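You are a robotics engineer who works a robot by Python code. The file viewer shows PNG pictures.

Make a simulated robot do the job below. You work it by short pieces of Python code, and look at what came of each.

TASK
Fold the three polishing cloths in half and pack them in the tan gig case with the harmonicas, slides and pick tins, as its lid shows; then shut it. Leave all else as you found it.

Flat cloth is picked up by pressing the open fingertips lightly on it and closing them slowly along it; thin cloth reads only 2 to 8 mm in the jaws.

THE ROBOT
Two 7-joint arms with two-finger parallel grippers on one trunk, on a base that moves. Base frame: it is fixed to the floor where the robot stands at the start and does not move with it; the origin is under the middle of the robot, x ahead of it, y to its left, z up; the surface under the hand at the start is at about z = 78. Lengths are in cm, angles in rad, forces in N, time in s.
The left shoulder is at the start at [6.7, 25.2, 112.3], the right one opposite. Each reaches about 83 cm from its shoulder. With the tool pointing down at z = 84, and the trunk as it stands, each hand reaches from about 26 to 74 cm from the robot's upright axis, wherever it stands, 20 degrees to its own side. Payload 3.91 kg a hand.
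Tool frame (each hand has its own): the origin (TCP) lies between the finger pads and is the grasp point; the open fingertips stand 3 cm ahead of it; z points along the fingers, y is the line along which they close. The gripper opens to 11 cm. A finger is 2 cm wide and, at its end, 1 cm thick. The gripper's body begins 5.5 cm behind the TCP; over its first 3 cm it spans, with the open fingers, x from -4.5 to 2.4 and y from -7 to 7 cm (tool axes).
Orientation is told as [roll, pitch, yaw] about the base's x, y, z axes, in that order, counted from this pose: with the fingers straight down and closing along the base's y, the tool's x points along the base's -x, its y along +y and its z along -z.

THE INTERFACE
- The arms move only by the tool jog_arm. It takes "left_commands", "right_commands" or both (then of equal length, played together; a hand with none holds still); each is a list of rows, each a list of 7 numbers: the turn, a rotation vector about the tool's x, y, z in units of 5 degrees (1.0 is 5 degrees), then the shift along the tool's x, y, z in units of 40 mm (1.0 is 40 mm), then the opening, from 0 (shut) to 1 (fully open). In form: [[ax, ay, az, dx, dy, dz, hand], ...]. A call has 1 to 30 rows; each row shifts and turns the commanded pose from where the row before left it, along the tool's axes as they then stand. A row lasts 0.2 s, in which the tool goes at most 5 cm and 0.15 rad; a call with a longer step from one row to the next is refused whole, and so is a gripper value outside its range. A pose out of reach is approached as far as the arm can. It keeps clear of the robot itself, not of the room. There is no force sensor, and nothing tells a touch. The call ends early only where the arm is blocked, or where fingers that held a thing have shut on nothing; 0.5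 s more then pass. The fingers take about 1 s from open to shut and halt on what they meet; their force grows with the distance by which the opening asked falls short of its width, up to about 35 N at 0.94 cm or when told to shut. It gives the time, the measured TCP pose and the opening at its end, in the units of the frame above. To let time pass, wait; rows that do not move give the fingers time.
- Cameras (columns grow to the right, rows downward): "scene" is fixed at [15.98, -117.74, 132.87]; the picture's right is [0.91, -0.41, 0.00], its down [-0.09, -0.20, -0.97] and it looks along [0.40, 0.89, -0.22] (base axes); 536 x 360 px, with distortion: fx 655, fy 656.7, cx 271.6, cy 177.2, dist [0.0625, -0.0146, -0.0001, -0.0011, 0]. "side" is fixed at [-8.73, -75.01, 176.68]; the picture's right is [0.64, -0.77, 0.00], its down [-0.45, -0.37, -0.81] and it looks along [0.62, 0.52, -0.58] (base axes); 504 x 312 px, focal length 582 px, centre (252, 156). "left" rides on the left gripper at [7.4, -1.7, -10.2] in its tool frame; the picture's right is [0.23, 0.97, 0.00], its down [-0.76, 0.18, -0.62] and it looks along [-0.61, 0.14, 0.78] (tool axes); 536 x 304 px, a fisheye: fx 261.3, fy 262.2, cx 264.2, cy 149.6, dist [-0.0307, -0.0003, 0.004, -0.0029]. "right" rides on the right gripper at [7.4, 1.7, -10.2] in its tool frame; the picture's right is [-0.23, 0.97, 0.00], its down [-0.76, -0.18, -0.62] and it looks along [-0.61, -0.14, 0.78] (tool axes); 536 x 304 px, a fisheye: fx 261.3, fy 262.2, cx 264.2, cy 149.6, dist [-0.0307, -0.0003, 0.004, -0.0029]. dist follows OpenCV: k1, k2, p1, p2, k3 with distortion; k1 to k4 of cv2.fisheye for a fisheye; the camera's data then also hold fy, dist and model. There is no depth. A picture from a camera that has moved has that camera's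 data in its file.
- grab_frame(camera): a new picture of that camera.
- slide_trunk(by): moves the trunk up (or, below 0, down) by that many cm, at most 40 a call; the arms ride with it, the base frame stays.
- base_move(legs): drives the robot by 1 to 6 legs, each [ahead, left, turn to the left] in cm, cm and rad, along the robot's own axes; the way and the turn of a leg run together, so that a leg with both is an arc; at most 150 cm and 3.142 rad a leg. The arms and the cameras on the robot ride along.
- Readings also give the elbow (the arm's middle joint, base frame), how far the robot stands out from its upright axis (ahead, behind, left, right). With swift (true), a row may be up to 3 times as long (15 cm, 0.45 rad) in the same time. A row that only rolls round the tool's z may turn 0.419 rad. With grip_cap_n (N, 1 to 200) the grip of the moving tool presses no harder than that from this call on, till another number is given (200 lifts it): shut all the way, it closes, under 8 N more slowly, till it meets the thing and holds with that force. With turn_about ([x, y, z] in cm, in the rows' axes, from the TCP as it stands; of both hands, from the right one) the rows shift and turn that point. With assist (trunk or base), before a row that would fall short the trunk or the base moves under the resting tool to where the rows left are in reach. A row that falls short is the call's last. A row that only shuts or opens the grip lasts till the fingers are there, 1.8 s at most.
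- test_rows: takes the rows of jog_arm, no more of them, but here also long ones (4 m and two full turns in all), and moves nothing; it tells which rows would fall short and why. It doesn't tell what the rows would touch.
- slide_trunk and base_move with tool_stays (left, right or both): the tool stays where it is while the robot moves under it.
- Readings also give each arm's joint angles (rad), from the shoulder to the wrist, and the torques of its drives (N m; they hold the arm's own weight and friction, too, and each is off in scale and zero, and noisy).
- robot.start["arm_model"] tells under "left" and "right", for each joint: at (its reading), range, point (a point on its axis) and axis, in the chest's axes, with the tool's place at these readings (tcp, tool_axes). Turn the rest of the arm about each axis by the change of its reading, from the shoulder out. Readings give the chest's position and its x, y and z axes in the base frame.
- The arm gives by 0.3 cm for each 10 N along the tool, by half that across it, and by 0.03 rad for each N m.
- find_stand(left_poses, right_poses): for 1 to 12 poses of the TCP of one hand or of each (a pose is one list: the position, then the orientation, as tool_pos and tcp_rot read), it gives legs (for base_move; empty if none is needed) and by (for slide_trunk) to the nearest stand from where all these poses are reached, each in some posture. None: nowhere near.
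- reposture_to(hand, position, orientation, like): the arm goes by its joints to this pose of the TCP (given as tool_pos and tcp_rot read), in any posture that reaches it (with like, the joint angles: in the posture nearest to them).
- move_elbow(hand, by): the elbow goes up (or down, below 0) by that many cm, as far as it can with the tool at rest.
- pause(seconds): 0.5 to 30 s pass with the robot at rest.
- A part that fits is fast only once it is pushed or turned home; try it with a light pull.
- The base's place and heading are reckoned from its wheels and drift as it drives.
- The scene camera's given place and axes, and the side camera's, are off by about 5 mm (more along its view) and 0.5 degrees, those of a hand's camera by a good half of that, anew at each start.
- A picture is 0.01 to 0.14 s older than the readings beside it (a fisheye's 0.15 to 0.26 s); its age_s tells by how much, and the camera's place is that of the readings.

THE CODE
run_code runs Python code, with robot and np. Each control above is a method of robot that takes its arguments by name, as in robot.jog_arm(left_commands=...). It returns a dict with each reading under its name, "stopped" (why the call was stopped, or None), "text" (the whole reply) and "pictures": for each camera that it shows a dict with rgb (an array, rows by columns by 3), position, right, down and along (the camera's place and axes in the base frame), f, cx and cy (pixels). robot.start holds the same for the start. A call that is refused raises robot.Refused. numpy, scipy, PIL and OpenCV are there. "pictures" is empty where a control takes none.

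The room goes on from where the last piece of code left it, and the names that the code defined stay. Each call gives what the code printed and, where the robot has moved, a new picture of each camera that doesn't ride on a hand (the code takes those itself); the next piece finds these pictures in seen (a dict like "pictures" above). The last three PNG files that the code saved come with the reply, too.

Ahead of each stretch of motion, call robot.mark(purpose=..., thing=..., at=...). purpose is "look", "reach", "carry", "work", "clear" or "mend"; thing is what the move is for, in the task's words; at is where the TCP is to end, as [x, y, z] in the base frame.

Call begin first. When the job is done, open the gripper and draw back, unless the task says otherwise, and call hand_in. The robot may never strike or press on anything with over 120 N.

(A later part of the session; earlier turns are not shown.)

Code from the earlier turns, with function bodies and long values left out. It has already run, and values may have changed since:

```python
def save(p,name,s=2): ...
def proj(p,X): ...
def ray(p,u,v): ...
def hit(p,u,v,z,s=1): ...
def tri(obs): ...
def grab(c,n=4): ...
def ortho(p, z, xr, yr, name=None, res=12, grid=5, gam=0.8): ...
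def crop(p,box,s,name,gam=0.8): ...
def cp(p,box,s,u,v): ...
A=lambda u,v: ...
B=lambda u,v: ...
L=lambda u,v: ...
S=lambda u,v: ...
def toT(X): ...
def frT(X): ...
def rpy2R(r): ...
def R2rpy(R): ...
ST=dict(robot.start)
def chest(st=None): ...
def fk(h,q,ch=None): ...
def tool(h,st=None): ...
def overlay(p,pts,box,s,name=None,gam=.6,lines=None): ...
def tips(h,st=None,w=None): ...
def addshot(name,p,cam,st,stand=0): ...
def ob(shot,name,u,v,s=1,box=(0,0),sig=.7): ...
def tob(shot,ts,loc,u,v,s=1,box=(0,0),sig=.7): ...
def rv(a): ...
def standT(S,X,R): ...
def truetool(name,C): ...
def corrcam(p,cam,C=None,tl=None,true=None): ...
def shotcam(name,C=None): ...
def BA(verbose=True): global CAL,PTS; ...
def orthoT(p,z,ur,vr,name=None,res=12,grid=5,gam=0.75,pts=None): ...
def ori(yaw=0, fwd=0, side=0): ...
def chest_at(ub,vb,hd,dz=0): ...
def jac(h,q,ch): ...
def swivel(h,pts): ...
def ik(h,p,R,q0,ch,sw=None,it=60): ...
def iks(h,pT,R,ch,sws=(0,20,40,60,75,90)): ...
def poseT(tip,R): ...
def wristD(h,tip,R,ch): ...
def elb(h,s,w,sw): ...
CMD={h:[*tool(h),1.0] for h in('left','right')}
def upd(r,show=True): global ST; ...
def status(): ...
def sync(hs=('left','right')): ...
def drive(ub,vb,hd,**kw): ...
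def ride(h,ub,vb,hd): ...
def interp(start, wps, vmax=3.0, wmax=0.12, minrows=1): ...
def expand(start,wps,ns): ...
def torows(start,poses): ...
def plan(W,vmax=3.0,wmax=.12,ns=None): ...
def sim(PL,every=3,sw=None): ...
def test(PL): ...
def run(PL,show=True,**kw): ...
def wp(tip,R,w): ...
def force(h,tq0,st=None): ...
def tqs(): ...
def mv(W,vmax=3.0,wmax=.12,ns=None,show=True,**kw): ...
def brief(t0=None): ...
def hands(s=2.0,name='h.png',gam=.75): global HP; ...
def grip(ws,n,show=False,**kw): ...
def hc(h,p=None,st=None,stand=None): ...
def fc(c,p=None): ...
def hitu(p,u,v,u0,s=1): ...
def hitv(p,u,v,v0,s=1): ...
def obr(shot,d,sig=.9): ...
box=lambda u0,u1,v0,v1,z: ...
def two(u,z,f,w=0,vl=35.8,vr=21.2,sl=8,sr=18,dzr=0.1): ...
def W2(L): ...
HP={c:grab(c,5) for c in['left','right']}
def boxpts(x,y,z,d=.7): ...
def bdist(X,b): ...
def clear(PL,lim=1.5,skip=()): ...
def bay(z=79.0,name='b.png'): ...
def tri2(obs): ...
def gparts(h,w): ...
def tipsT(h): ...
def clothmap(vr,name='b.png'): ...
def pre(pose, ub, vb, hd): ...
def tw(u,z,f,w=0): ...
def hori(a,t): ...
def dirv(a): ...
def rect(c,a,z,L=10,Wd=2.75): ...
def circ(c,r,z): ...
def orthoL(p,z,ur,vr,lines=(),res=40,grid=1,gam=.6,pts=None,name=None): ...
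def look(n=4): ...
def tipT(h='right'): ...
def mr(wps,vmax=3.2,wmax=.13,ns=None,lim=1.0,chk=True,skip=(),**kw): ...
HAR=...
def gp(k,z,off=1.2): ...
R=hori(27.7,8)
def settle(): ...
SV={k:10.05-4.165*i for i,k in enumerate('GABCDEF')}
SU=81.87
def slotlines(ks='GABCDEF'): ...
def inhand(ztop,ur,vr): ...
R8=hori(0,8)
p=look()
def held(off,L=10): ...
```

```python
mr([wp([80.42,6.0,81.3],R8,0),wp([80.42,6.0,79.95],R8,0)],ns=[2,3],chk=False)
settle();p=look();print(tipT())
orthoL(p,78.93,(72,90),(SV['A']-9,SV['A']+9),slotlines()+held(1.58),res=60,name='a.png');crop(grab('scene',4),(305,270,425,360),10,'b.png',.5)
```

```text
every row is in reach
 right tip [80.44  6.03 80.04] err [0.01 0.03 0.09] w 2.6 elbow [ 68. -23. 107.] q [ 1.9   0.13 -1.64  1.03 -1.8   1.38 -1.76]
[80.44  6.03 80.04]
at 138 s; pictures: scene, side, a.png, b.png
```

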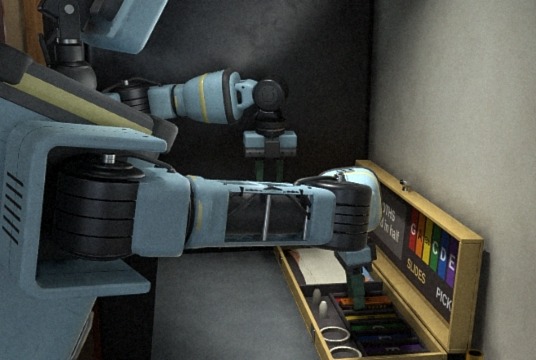

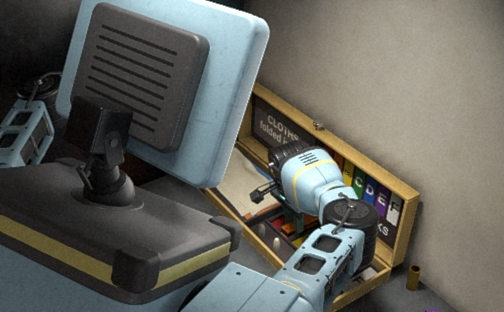

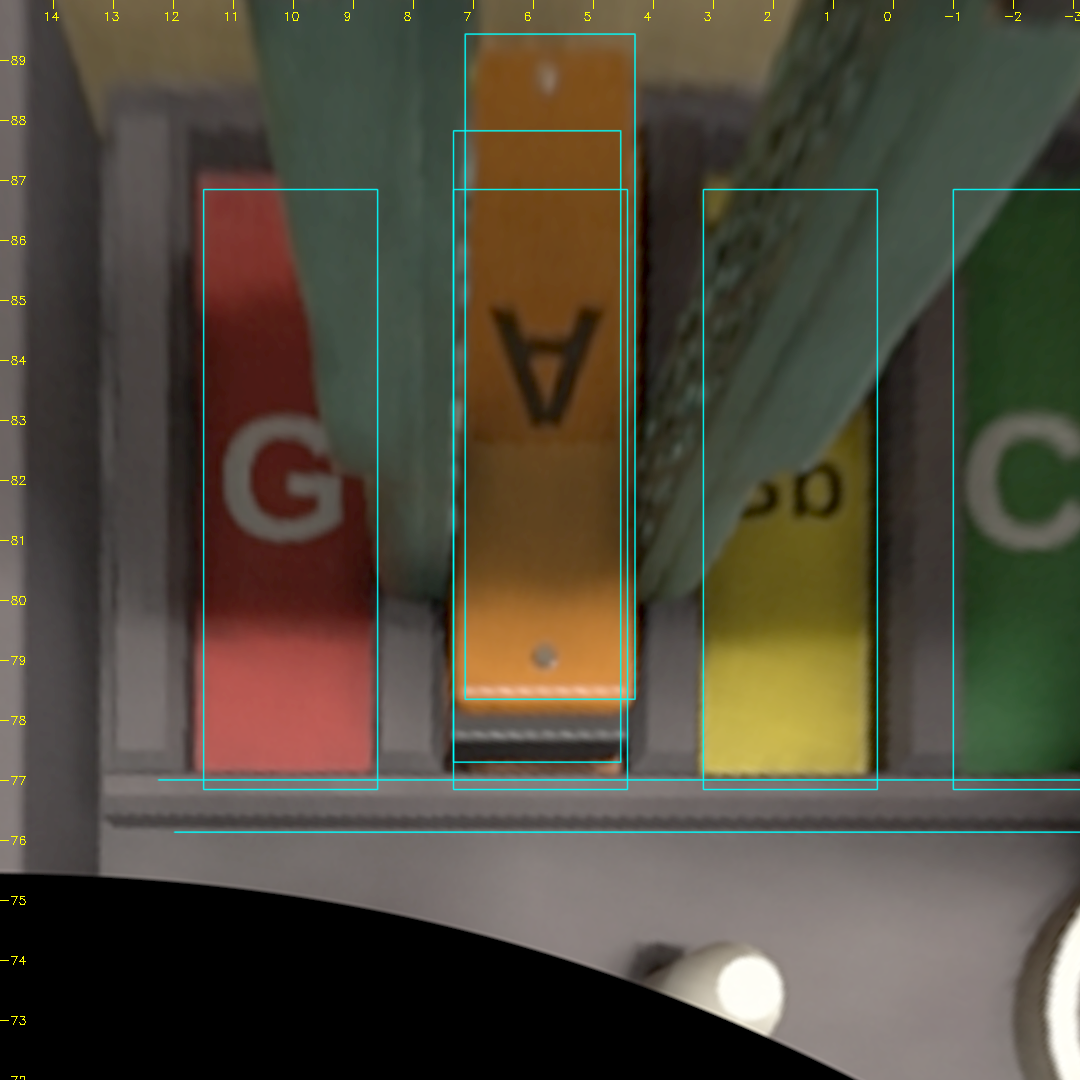

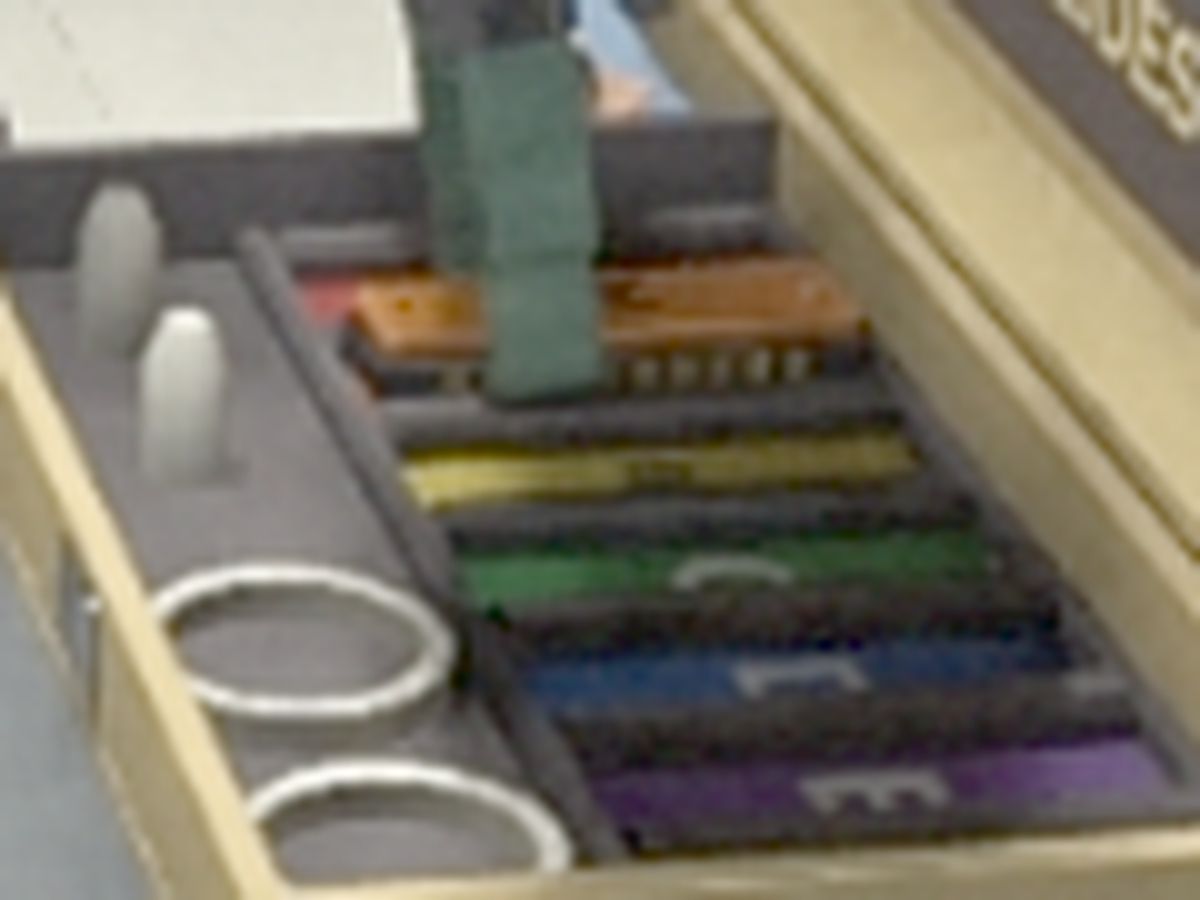

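```python
_g2=gparts
def gparts(h,w):
    P=_g2(h,w);P['body']=np.vstack([boxpts((-4.5,2.4),(-2,2),(-9.5,-5.5)),boxpts((-3,2.6),(-6.4,6.4),(-12,-5.5))]);return P
def release(w=3.2,up=3.5):
    p,R,_=CMD['right'];return [[p,R,w/11],[p+[0,0,up],R,w/11]]
def hoverpic(k,ztop=80.05):
    settle();p=look();u,v,a=HAR[k];d=dirv(a);c=np.array([u,v,ztop])
    orthoL(p,ztop,(u-8,u+8),(v-8,v+8),[rect(HAR[k],a,ztop,9.4,2.4),circ(c+4.1*d,.2,ztop),circ(c-4.1*d,.2,ztop)],res=50,name='a.png');save(p,'b.png',1.6)
OFF=2.0
k='E';R=hori(HAR[k][2],8)
robot.mark(purpose='clear',thing='A harmonica',at=(CMD['right'][0]+[0,0,3.5]).tolist())
mr(release(),ns=[2,2],chk=False)
robot.mark(purpose='reach',thing='E harmonica',at=poseT(gp(k,79.25,OFF),R).tolist())
mr([wp([78,-8,86.5],hori(12,8),4),wp([80,-28,86.5],hori(45,8),5),wp(gp(k,83,OFF),R,5)],lim=2.5)
hoverpic(k)
```

```text
every row is in reach
 right tip [80.4   6.02 83.33] err [-0.03  0.02 -0.12] w 3.2 elbow [ 68. -23. 109.] q [ 1.95  0.15 -1.62  1.07 -1.77  1.43 -1.75]
  near ('right', 'body', 'wallB') (2.45, 15)
right hand would fall short: row 15, 16 (row 15: joint 7 at its end (1 is at the shoulder); short by 2.3 cm and 0.052 rad; another posture of the arm reaches the last pose; with assist the robot looks for a place from which the rows are in reach)
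right 0 tcp [80.  3. 87.] elbow [ 70. -27. 109.] wrist [ 77.   3. 106.] [ 1.96  0.26 -1.62  1.24 -1.77  1.44 -1.74] 
right 3 tcp [78. -5. 89.] elbow [ 71. -36. 110.] wrist [ 75.  -6. 108.] [ 1.99  0.55 -1.62  1.62 -1.77  1.46 -1.77] 
right 6 tcp [ 78. -14.  89.] elbow [ 70. -45. 111.] wrist [ 76. -15. 108.] [ 2.    0.81 -1.63  1.83 -1.76  1.43 -2.03] 
right 9 tcp [ 79. -23.  89.] elbow [ 66. -53. 111.] wrist [ 77. -24. 108.] [ 2.    1.07 -1.63  1.94 -1.72  1.37 -2.43] 
right 12 tcp [ 81. -30.  89.] elbow [ 63. -58. 111.] wrist [ 79. -32. 107.] [ 1.99  1.26 -1.64  1.91 -1.67  1.31 -2.87] 
right 15 tcp [ 85. -36.  86.] elbow [ 62. -59. 112.] wrist [ 83. -38. 105.] [ 2.05  1.3  -1.79  1.72 -1.59  1.21 -3.  ] ERR 8.1
at 140 s; pictures: scene, side, a.png, b.png
```

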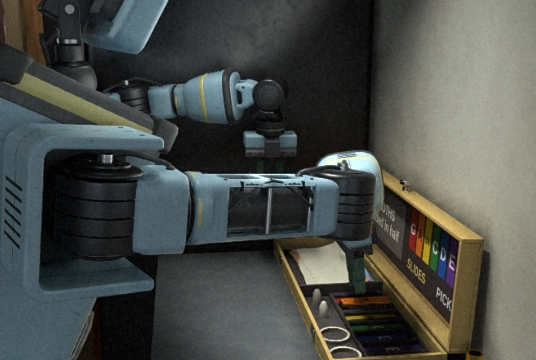

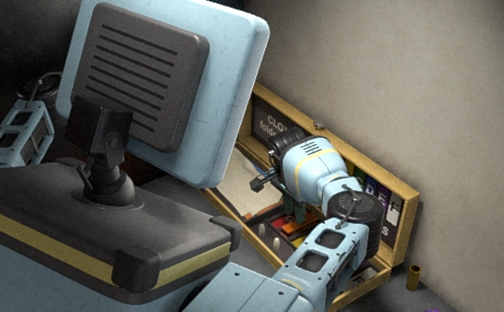

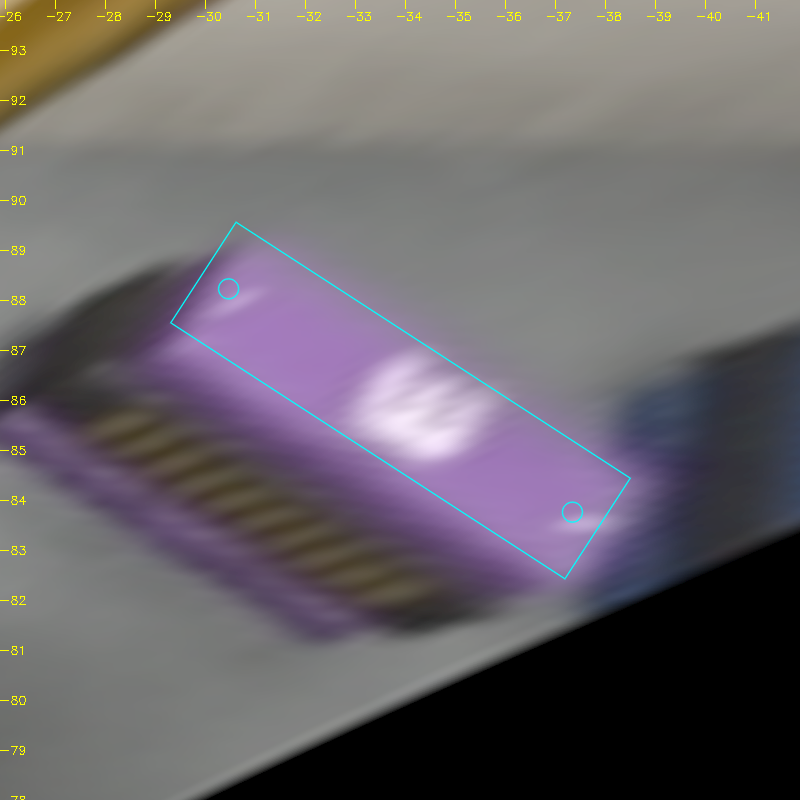

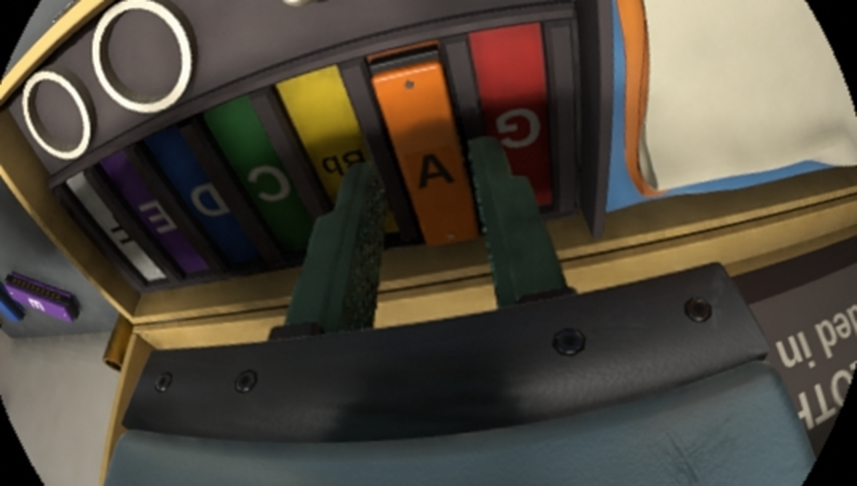

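```python
for a,t in [(52,8),(48,8),(45,8),(42,8),(50,16),(46,16),(50,0)]:
    R=hori(a,t);g=gp('E',83,2.0)
    PL=plan({'right':[wp([78,-8,86.5],hori(12,8),4),wp([80,-28,86.5],hori(38,t),5),wp(g,R,5),wp(g-[0,0,3.7],R,5)]},3.2,.13)
    q=np.array(ST['right_joint angles'])
    for b in PL['right']: q,e,pts=ik('right',b[0],b[1],q,chest())
    print(a,t,q.round(2),round(e,2),end=' ');test(PL)
```

```text
52 8 [ 2.07  1.27 -1.93  1.7  -1.61  1.09 -3.  ] 5.08 right hand would fall short: row 16 (row 16: joint 7 at its end (1 is at the shoulder); short by 2.6 cm and 0.07 rad; another posture of the arm reaches the last pose; with assist the robot looks for a place from which the rows are in reach)
48 8 [ 2.02  1.28 -1.87  1.7  -1.64  1.1  -3.  ] 2.67 right hand would fall short: row 16 (row 16: joint 7 at its end (1 is at the shoulder); short by 1.3 cm and 0.035 rad; another posture of the arm reaches the last pose; with assist the robot looks for a place from which the rows are in reach)
45 8 [ 1.94  1.28 -1.77  1.71 -1.66  1.13 -3.  ] 0.91 every row is in reach
42 8 [ 1.88  1.28 -1.7   1.71 -1.69  1.15 -2.97] 0.0 every row is in reach
50 16 [ 2.07  1.35 -1.96  1.77 -1.64  0.93 -3.  ] 4.1 right hand would fall short: row 16 (row 16: joint 7 at its end (1 is at the shoulder); short by 2.1 cm and 0.052 rad; another posture of the arm reaches the last pose; with assist the robot looks for a place from which the rows are in reach)
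46 16 [ 1.97  1.36 -1.83  1.78 -1.69  0.96 -3.  ] 1.28 every row is in reach
50 0 [ 2.02  1.19 -1.86  1.62 -1.6   1.25 -3.  ] 3.9 right hand would fall short: row 16 (row 16: joint 7 at its end (1 is at the shoulder); short by 2.2 cm and 0.052 rad; another posture of the arm reaches the last pose; with assist the robot looks for a place from which the rows are in reach)
at 140 s; pictures: scene, side
```

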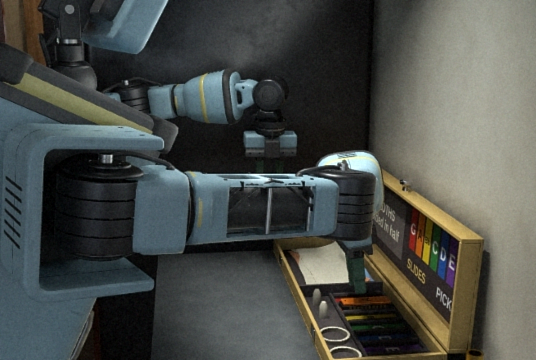

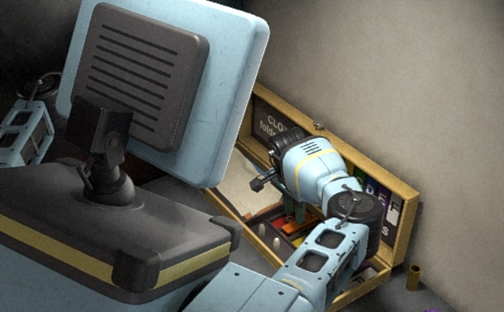

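```python
Rs=hori(-10,0)
robot.mark(purpose='reach',thing='slide',at=poseT([76,-56.1,82],Rs).tolist())
mr([wp([77,-8,87],hori(-2,6),4),wp([76,-40,88],hori(-8,2),5),wp([76,-56.1,86.5],Rs,5)],vmax=3.8,lim=2.5)
settle();p=look();c=(76,-56.1)
orthoL(p,83.85,(68,84),(-64,-48),[circ(c,1.2,83.85),circ(c,1.2,78.15)],res=50,name='a.png');save(p,'b.png',2)
```

```text
every row is in reach
 right tip [ 75.93 -56.09  86.4 ] err [-0.07  0.   -0.1 ] w 4.9 elbow [ 48. -68. 113.] q [ 1.99  1.8  -1.64  1.84 -1.59  1.43 -2.48]
at 145 s; pictures: scene, side, a.png, b.png
```

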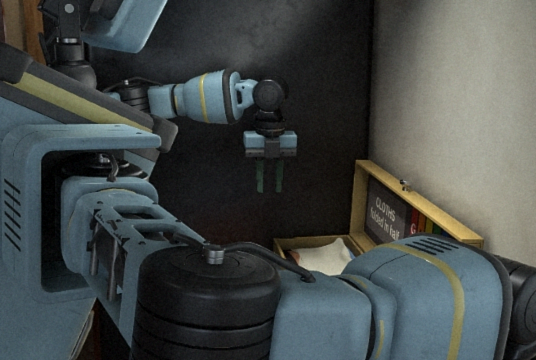

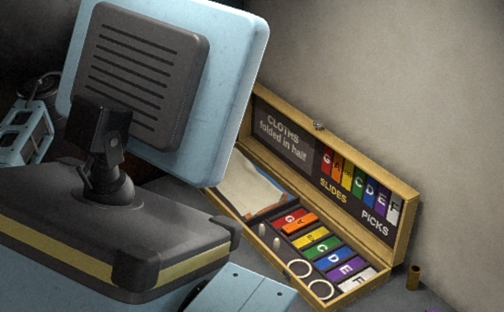

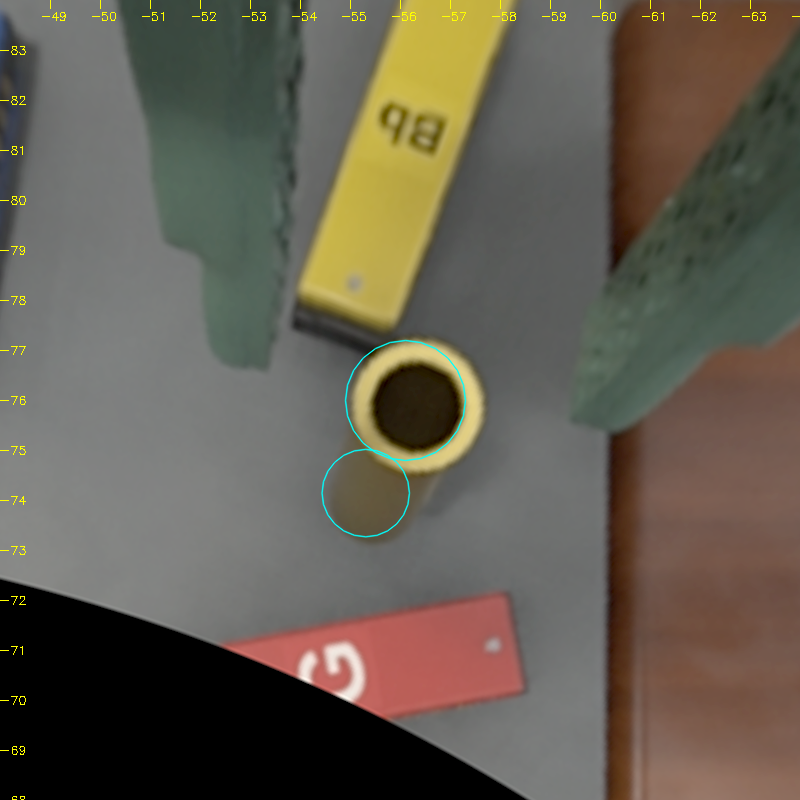

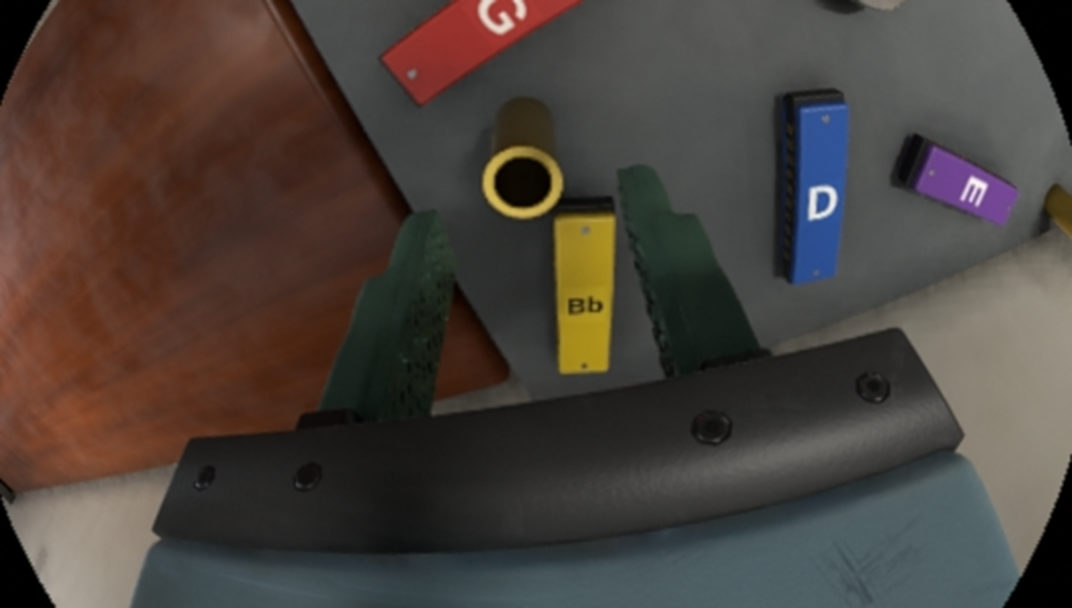

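```python
Pyl=(dict(HP),dict(ST))
mr([wp([75.85,-56.3,81.9],Rs,4.6)],ns=[3])
grip({'right':0},1,grip_cap_n=20);print(ST['right_gripper_width'],tipT());ZG=tipT()[2]
R00=hori(0,0);PEG=[(72.85,9.75),(72.85,3.7)]
robot.mark(purpose='carry',thing='slide',at=poseT([*PEG[0],82.7],R00).tolist())
if 2.2<ST['right_gripper_width']<3:
    mr([wp([75.85,-56.3,86],Rs,0),wp([74,-48,88.5],Rs,0),wp([72.8,0,88.5],R00,0),wp([*PEG[0],87.3],R00,0)],vmax=3.6)
    settle();p=look();t=tipT();zb=t[2]-(ZG-78.1)
    orthoL(p,81.9,(66,80),(2,16),[circ(t,1.32,zb),circ(t,1.32,zb+5.9),circ(PEG[0],.45,81.9),circ(PEG[1],.45,81.9),circ(PEG[0],.7,78.9),circ(PEG[1],.7,78.9)],res=60,name='a.png');crop(grab('scene',4),(285,235,365,335),10,'b.png',.5)
```

```text
every row is in reach
 right tip [ 75.88 -56.28  81.76] err [ 0.03  0.03 -0.14] w 4.6 elbow [ 48. -67. 113.] q [ 1.91  1.77 -1.72  1.81 -1.61  1.28 -2.47]
2.48 [ 75.85 -56.31  81.87]
every row is in reach
 right tip [72.92  9.8  87.14] err [ 0.07  0.04 -0.16] w 2.48 elbow [ 67. -21. 110.] q [ 1.99  0.06 -1.57  1.1  -1.63  1.54 -1.66]
at 152 s; pictures: scene, side, a.png, b.png
```

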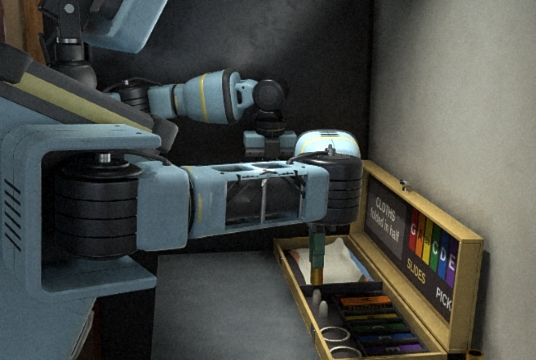

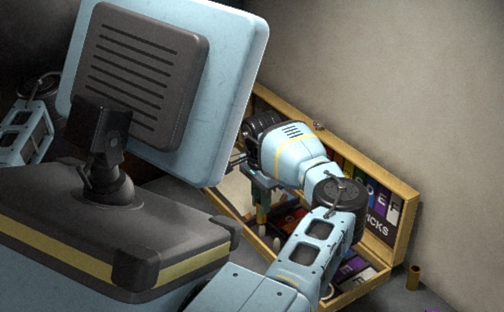

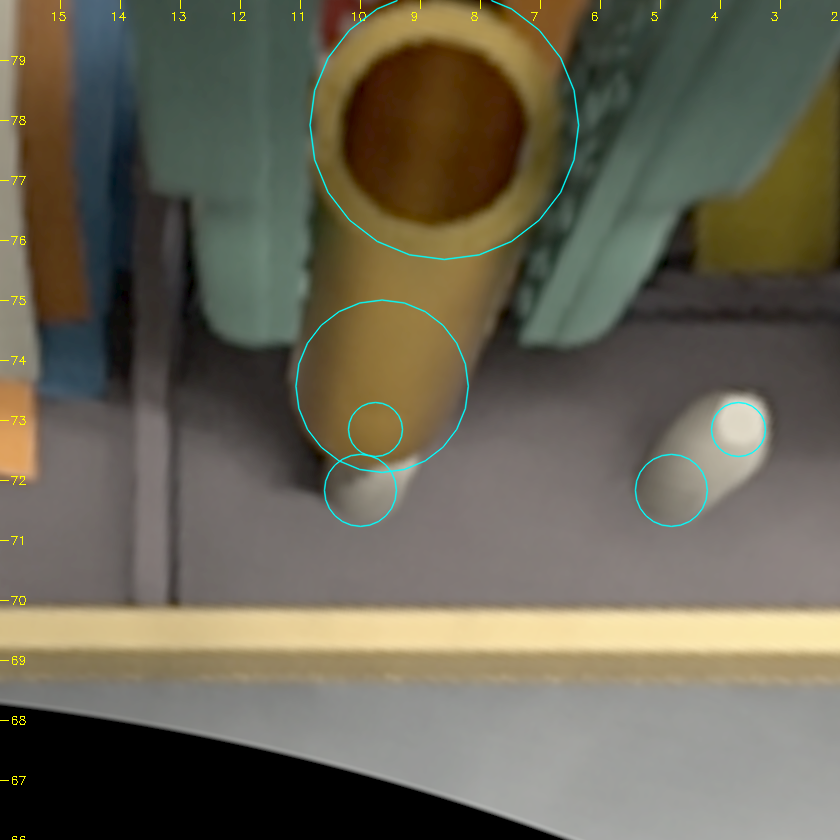

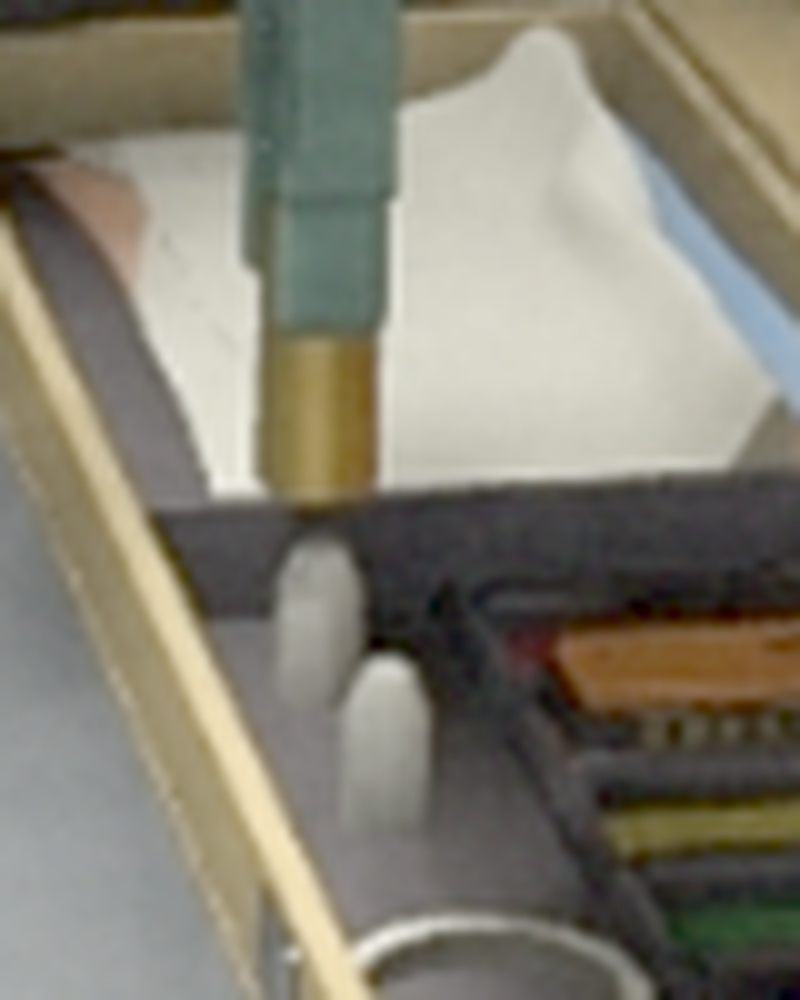

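```python
mr([wp([72.88,9.63,85.2],R00,0),wp([72.88,9.63,82.65],R00,0)],ns=[3,4],chk=False)
settle();p=look();print(tipT());t=tipT();zb=t[2]-(ZG-78.1)
orthoL(p,78.9,(66,80),(2,16),[circ(t,1.3,zb),circ(t,1.3,zb+5.9),circ(PEG[1],.7,78.9)],res=60,name='a.png');crop(grab('scene',4),(285,235,365,335),10,'b.png',.5)
```

```text
every row is in reach
 right tip [72.97  9.69 82.6 ] err [ 0.09  0.06 -0.05] w 2.48 elbow [ 67. -20. 108.] q [ 1.92  0.05 -1.61  1.06 -1.67  1.47 -1.67]
[72.98  9.69 82.6 ]
at 155 s; pictures: scene, side, a.png, b.png
```

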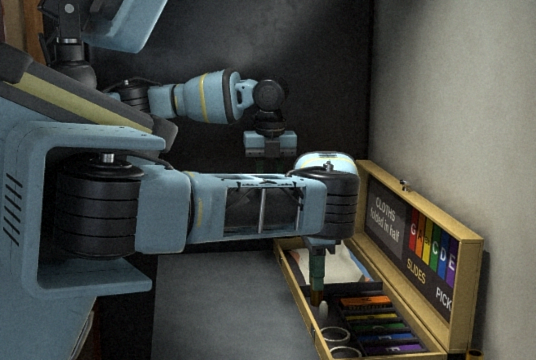

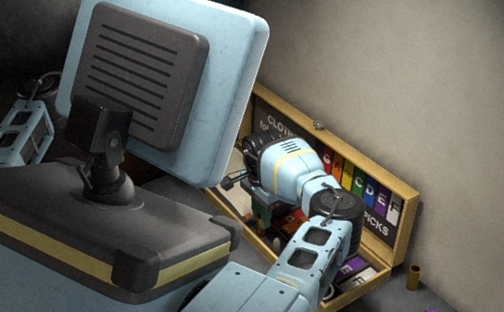

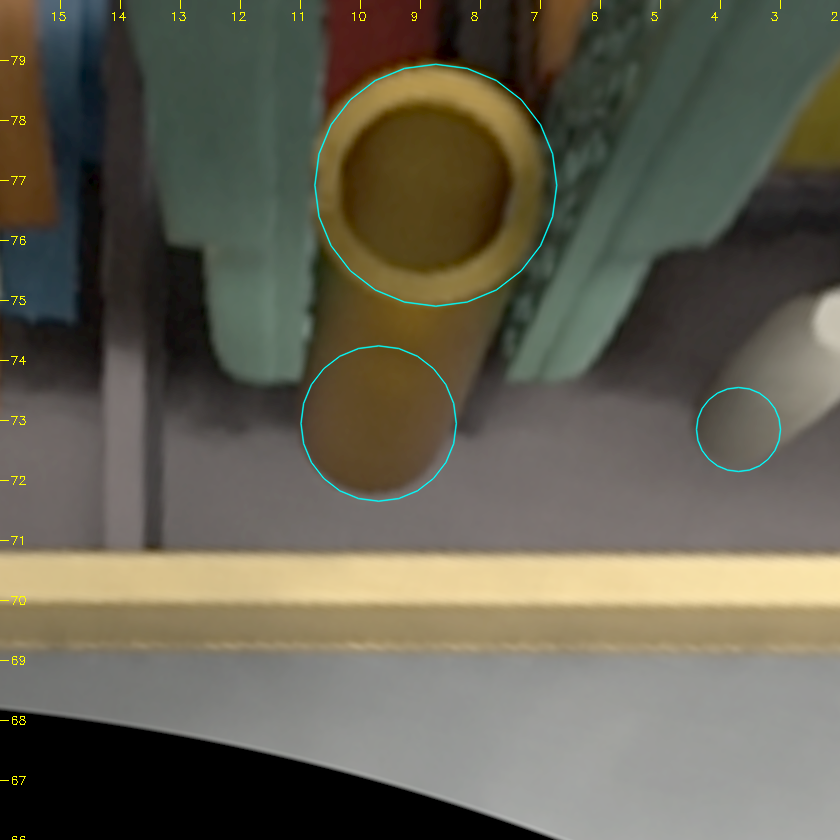

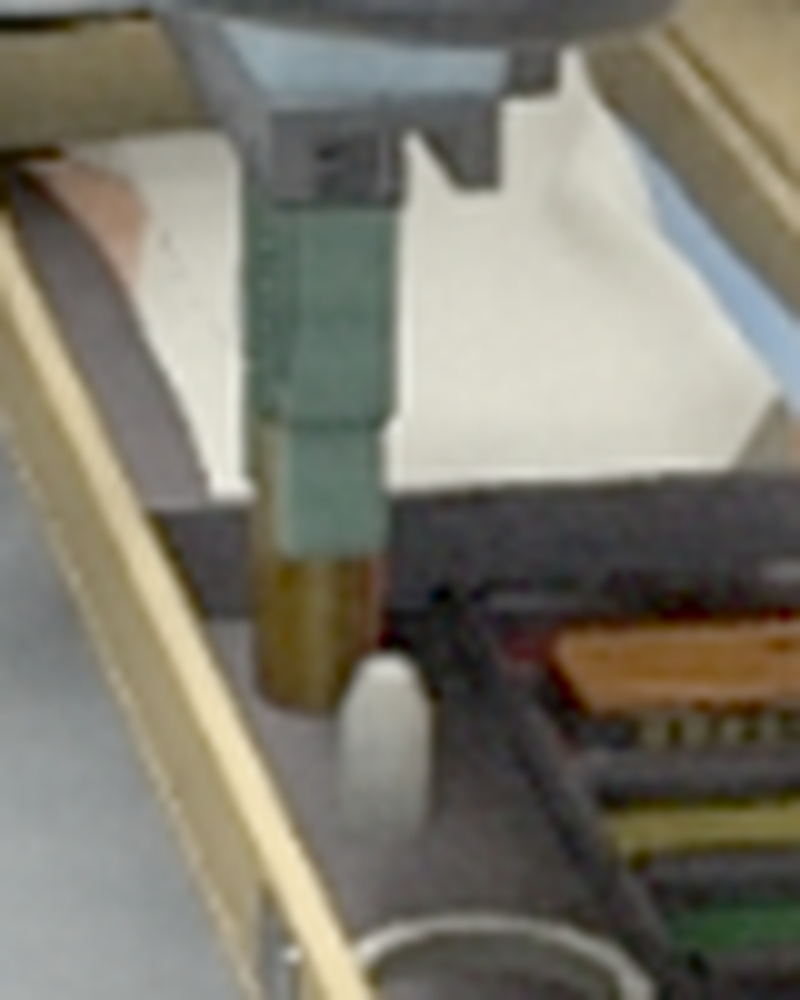

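```python
pv=hc('right',Pyl[0]['right'],Pyl[1])
orthoL(pv,80.05,(66,92),(-62,-28),[rect(HAR[k],HAR[k][2],80.05,9.4,2.4) for k in 'GBDE'],res=38,name='c.png')
robot.mark(purpose='clear',thing='slide',at=(CMD['right'][0]+[0,0,4.5]).tolist())
mr(release(4,4.5),ns=[2,2],chk=False,grip_cap_n=200)
k='G';R=hori(HAR[k][2],8)
robot.mark(purpose='reach',thing='G harmonica',at=poseT(gp(k,79.25,OFF),R).tolist())
mr([wp([72,-2,88],hori(-14,2),4.5),wp([70.5,-42,87],hori(-68,7),5),wp(gp(k,83,OFF),R,5)],vmax=3.8,lim=2.5)
hoverpic(k)
```

```text
every row is in reach
 right tip [72.97  9.65 87.  ] err [ 0.09  0.01 -0.15] w 3.98 elbow [ 67. -21. 110.] q [ 1.99  0.07 -1.57  1.1  -1.63  1.53 -1.66]
every row is in reach
 right tip [ 70.07 -52.31  82.91] err [-0.19  0.03 -0.09] w 4.98 elbow [ 46. -68. 113.] q [ 1.93  1.84 -1.73  2.16 -1.82  1.4  -0.94]
at 161 s; pictures: scene, side, c.png, a.png, b.png
```

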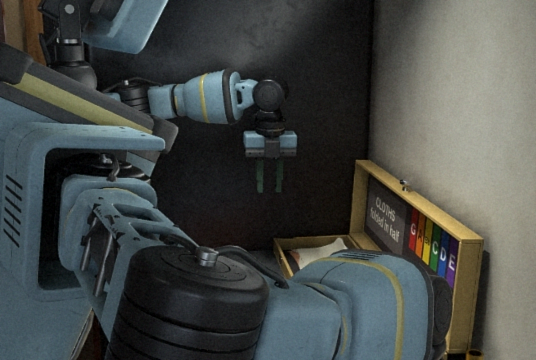

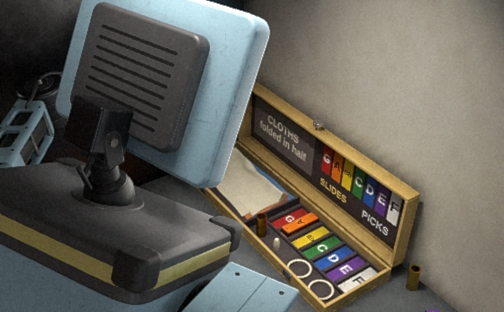

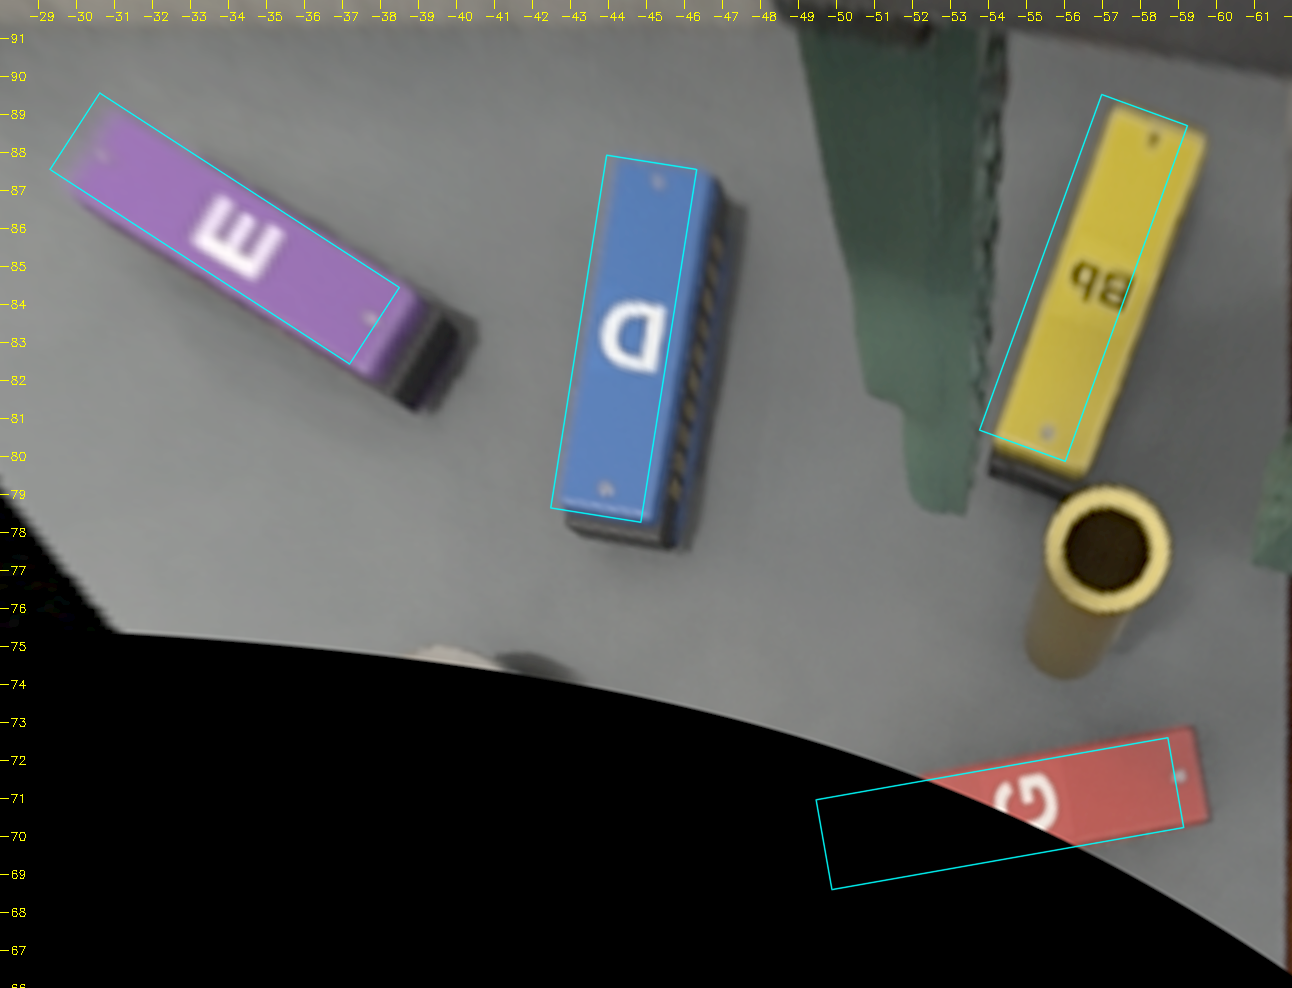

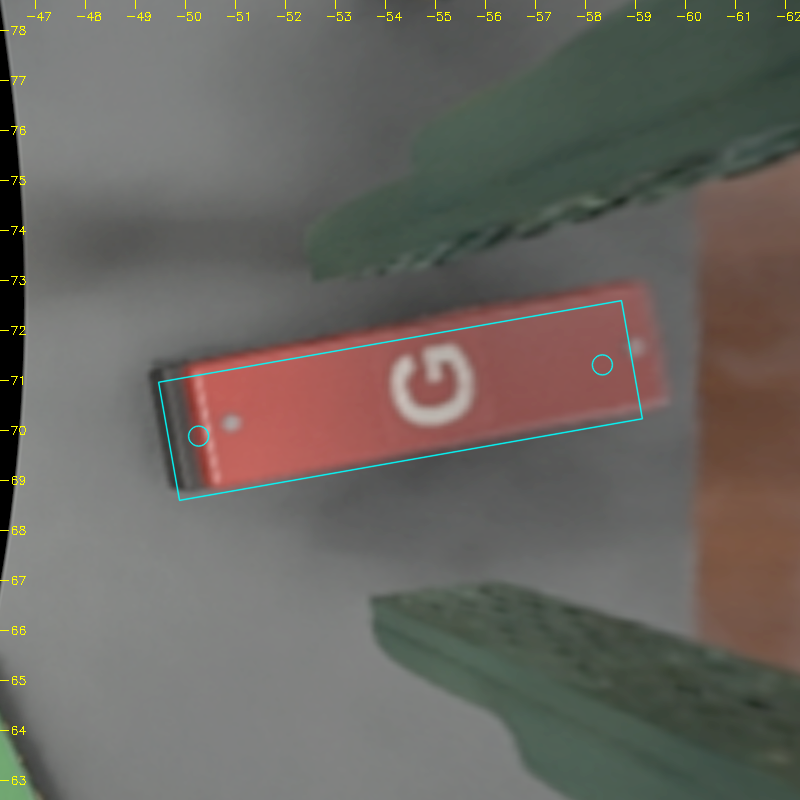

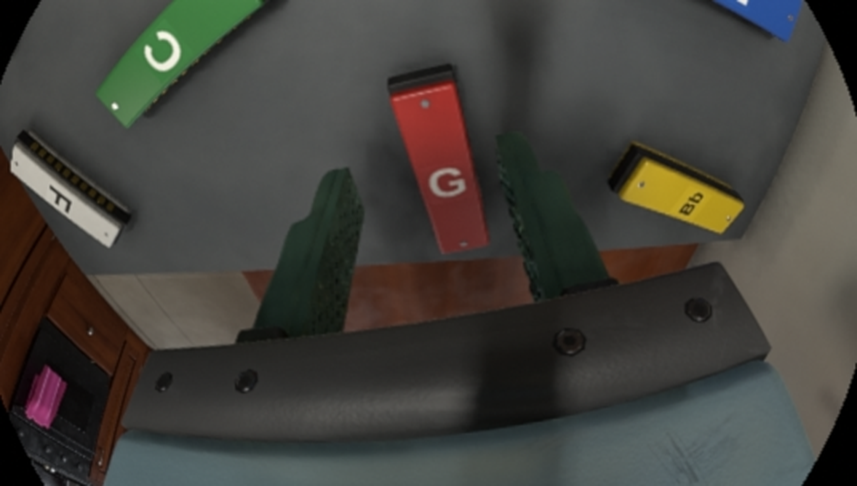

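```python
HAR.update(G=(70.91,-54.98,-79.4),B=(84.47,-56.95,-19.9),D=(83.18,-44.62,-9.7),E=(85.8,-34.2,58.3))
SV={k:10.17-4.175*i for i,k in enumerate('GABCDEF')};SU=82.0
def slotlines(ks='GABCDEF'):
    return [rect((SU,SV[k]),0,78.93,10,2.9) for k in ks]+[[[SU-5.19,13,79.65],[SU-5.19,-17,79.65]],[[SU-5.72,13,78.9],[SU-5.72,-17,78.9]]]
def held(off,L=10):
    t=tipT();zb=t[2]-1.14;c=np.array([t[0]+off,t[1]+.05,zb+1.9])
    return [rect(c,0,zb+.6,L,2.65),circ(c-[4.12,0,0],.17,zb+1.9),circ(c+[4.12,0,0],.17,zb+1.9)]
def slotpic(k,off=None):
    settle();p=look();print('tip',tipT())
    orthoL(p,78.93,(73,91),(SV[k]-9,SV[k]+9),slotlines()+held(OFF if off is None else off),res=55,name='a.png',gam=.5)
def pick(k,off=None,z=79.28):
    off=OFF if off is None else off;R=hori(HAR[k][2],8)
    mr([wp(gp(k,z,off),R,4.2)],ns=[4],chk=False);grip({'right':0},1);w=ST['right_gripper_width'];print('w',w,tipT());return 2.4<w<2.85
def carry(k,via,off=None):
    off=OFF if off is None else off;p,R,_=CMD['right'];u=SU-off
    robot.mark(purpose='carry',thing=('Bb' if k=='B' else k)+' harmonica',at=poseT([u,SV[k],80.05],R8).tolist())
    if mr([[p+[0,0,3.5],R,0]]+via+[wp([u,SV[k]-2.5,84.6],R8,0),wp([u,SV[k],82.7],R8,0)],vmax=3.4): slotpic(k,off)
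if pick('G'): carry('G',[wp([72,-45,85.6],hori(-62,8),0),wp([78,-22,85.6],hori(-12,8),0),wp([79.8,-10,85.5],R8,0)])
```

```text
every row is in reach
 right tip [ 70.44 -53.    79.17] err [-0.1   0.03 -0.11] w 4.38 elbow [ 48. -68. 113.] q [ 1.87  1.8  -1.8   2.1  -1.87  1.28 -0.94]
w 2.6 [ 70.44 -52.99  79.2 ]
every row is in reach
 right tip [80.01 10.23 82.53] err [ 0.02  0.06 -0.17] w 2.59 elbow [ 66. -18. 108.] q [ 1.92 -0.03 -1.62  0.81 -1.77  1.42 -1.83]
tip [80.   10.19 82.51]
at 168 s; pictures: scene, side, a.png
```

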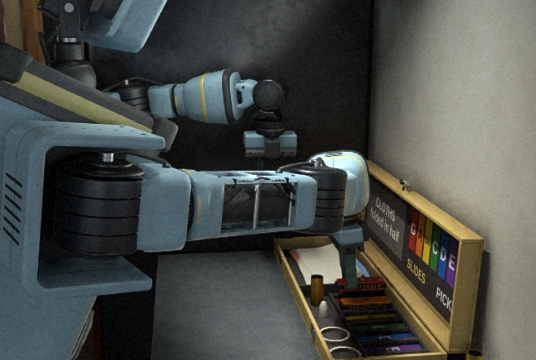

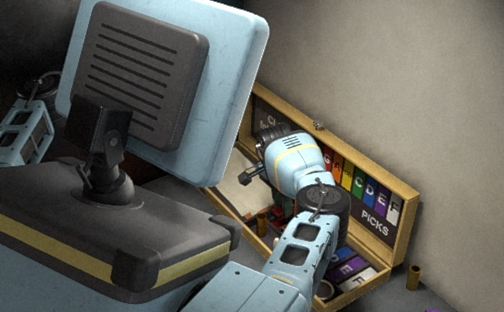

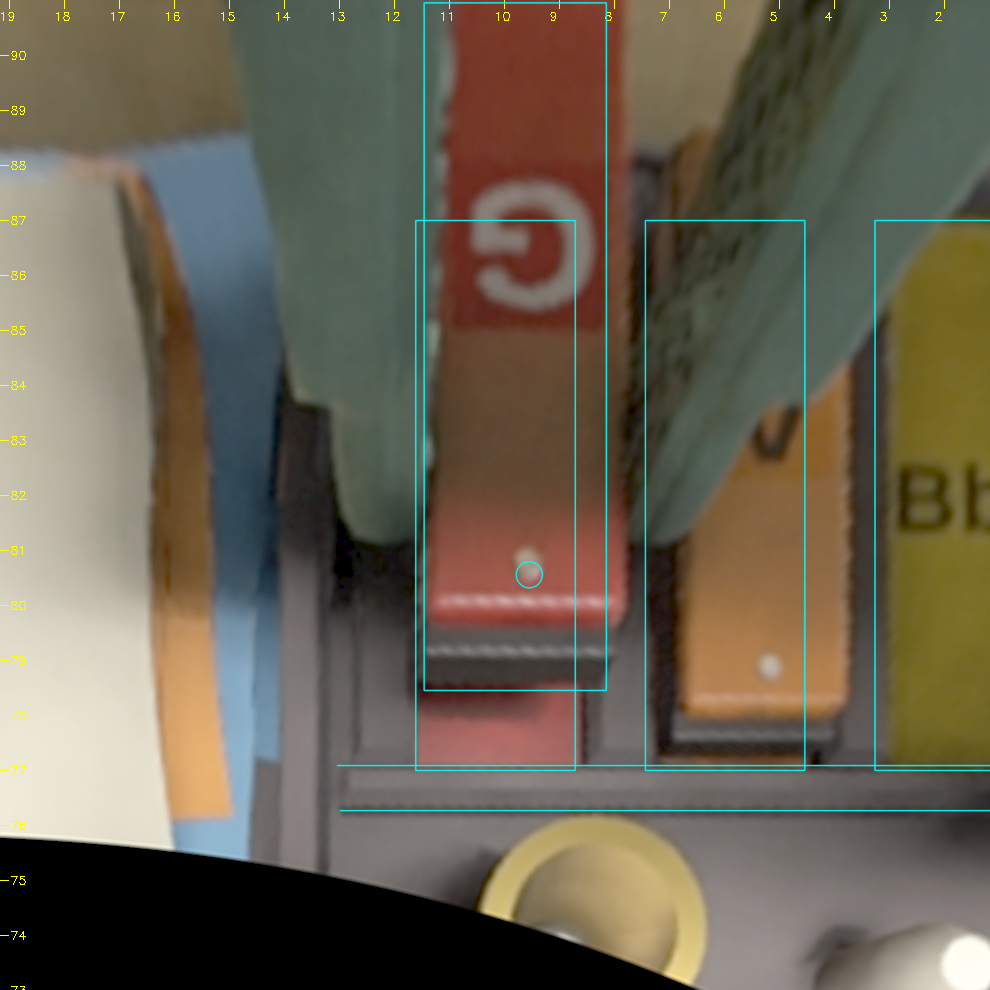

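```python
def insert(k,u,v,R=None,w=3.2,zs=79.97):
    R=R8 if R is None else R
    mr([wp([u,v,81.4],R,0),wp([u,v,zs],R,0)],ns=[2,3],chk=False)
    z=tipT()[2]
    if z>zs+.22: print('NOT SEATED',z);slotpic(k);return False
    robot.mark(purpose='clear',thing=('Bb' if k=='B' else k)+' harmonica',at=(CMD['right'][0]+[0,0,3.5]).tolist())
    mr(release(w),ns=[2,2],chk=False);save(grab('right',2),'c.png',1.8);return True
def reach(k,via,off=None,w=5):
    off=OFF if off is None else off;R=hori(HAR[k][2],8)
    robot.mark(purpose='reach',thing=('Bb' if k=='B' else k)+' harmonica',at=poseT(gp(k,79.28,off),R).tolist())
    if mr(via+[wp(gp(k,83,off),R,w)],vmax=3.8,lim=2): hoverpic(k)
if insert('G',79.84,9.99): reach('B',[wp([79.5,0,86],hori(-2,8),4),wp([80.5,-46,86],hori(-17,8),5)])
```

```text
every row is in reach
 right tip [79.95 10.03 80.  ] err [0.11 0.05 0.03] w 2.59 elbow [ 65. -18. 107.] q [ 1.88 -0.03 -1.63  0.78 -1.79  1.38 -1.84]
every row is in reach
 right tip [79.89 10.01 83.3 ] err [ 0.05  0.03 -0.17] w 3.19 elbow [ 66. -19. 109.] q [ 1.94 -0.01 -1.61  0.84 -1.77  1.43 -1.81]
every row is in reach
 right tip [ 82.48 -56.27  82.82] err [-0.09  0.01 -0.18] w 4.9 elbow [ 52. -66. 112.] q [ 1.95  1.67 -1.71  1.69 -1.7   1.24 -2.29]
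at 175 s; pictures: scene, side, c.png, a.png, b.png
```

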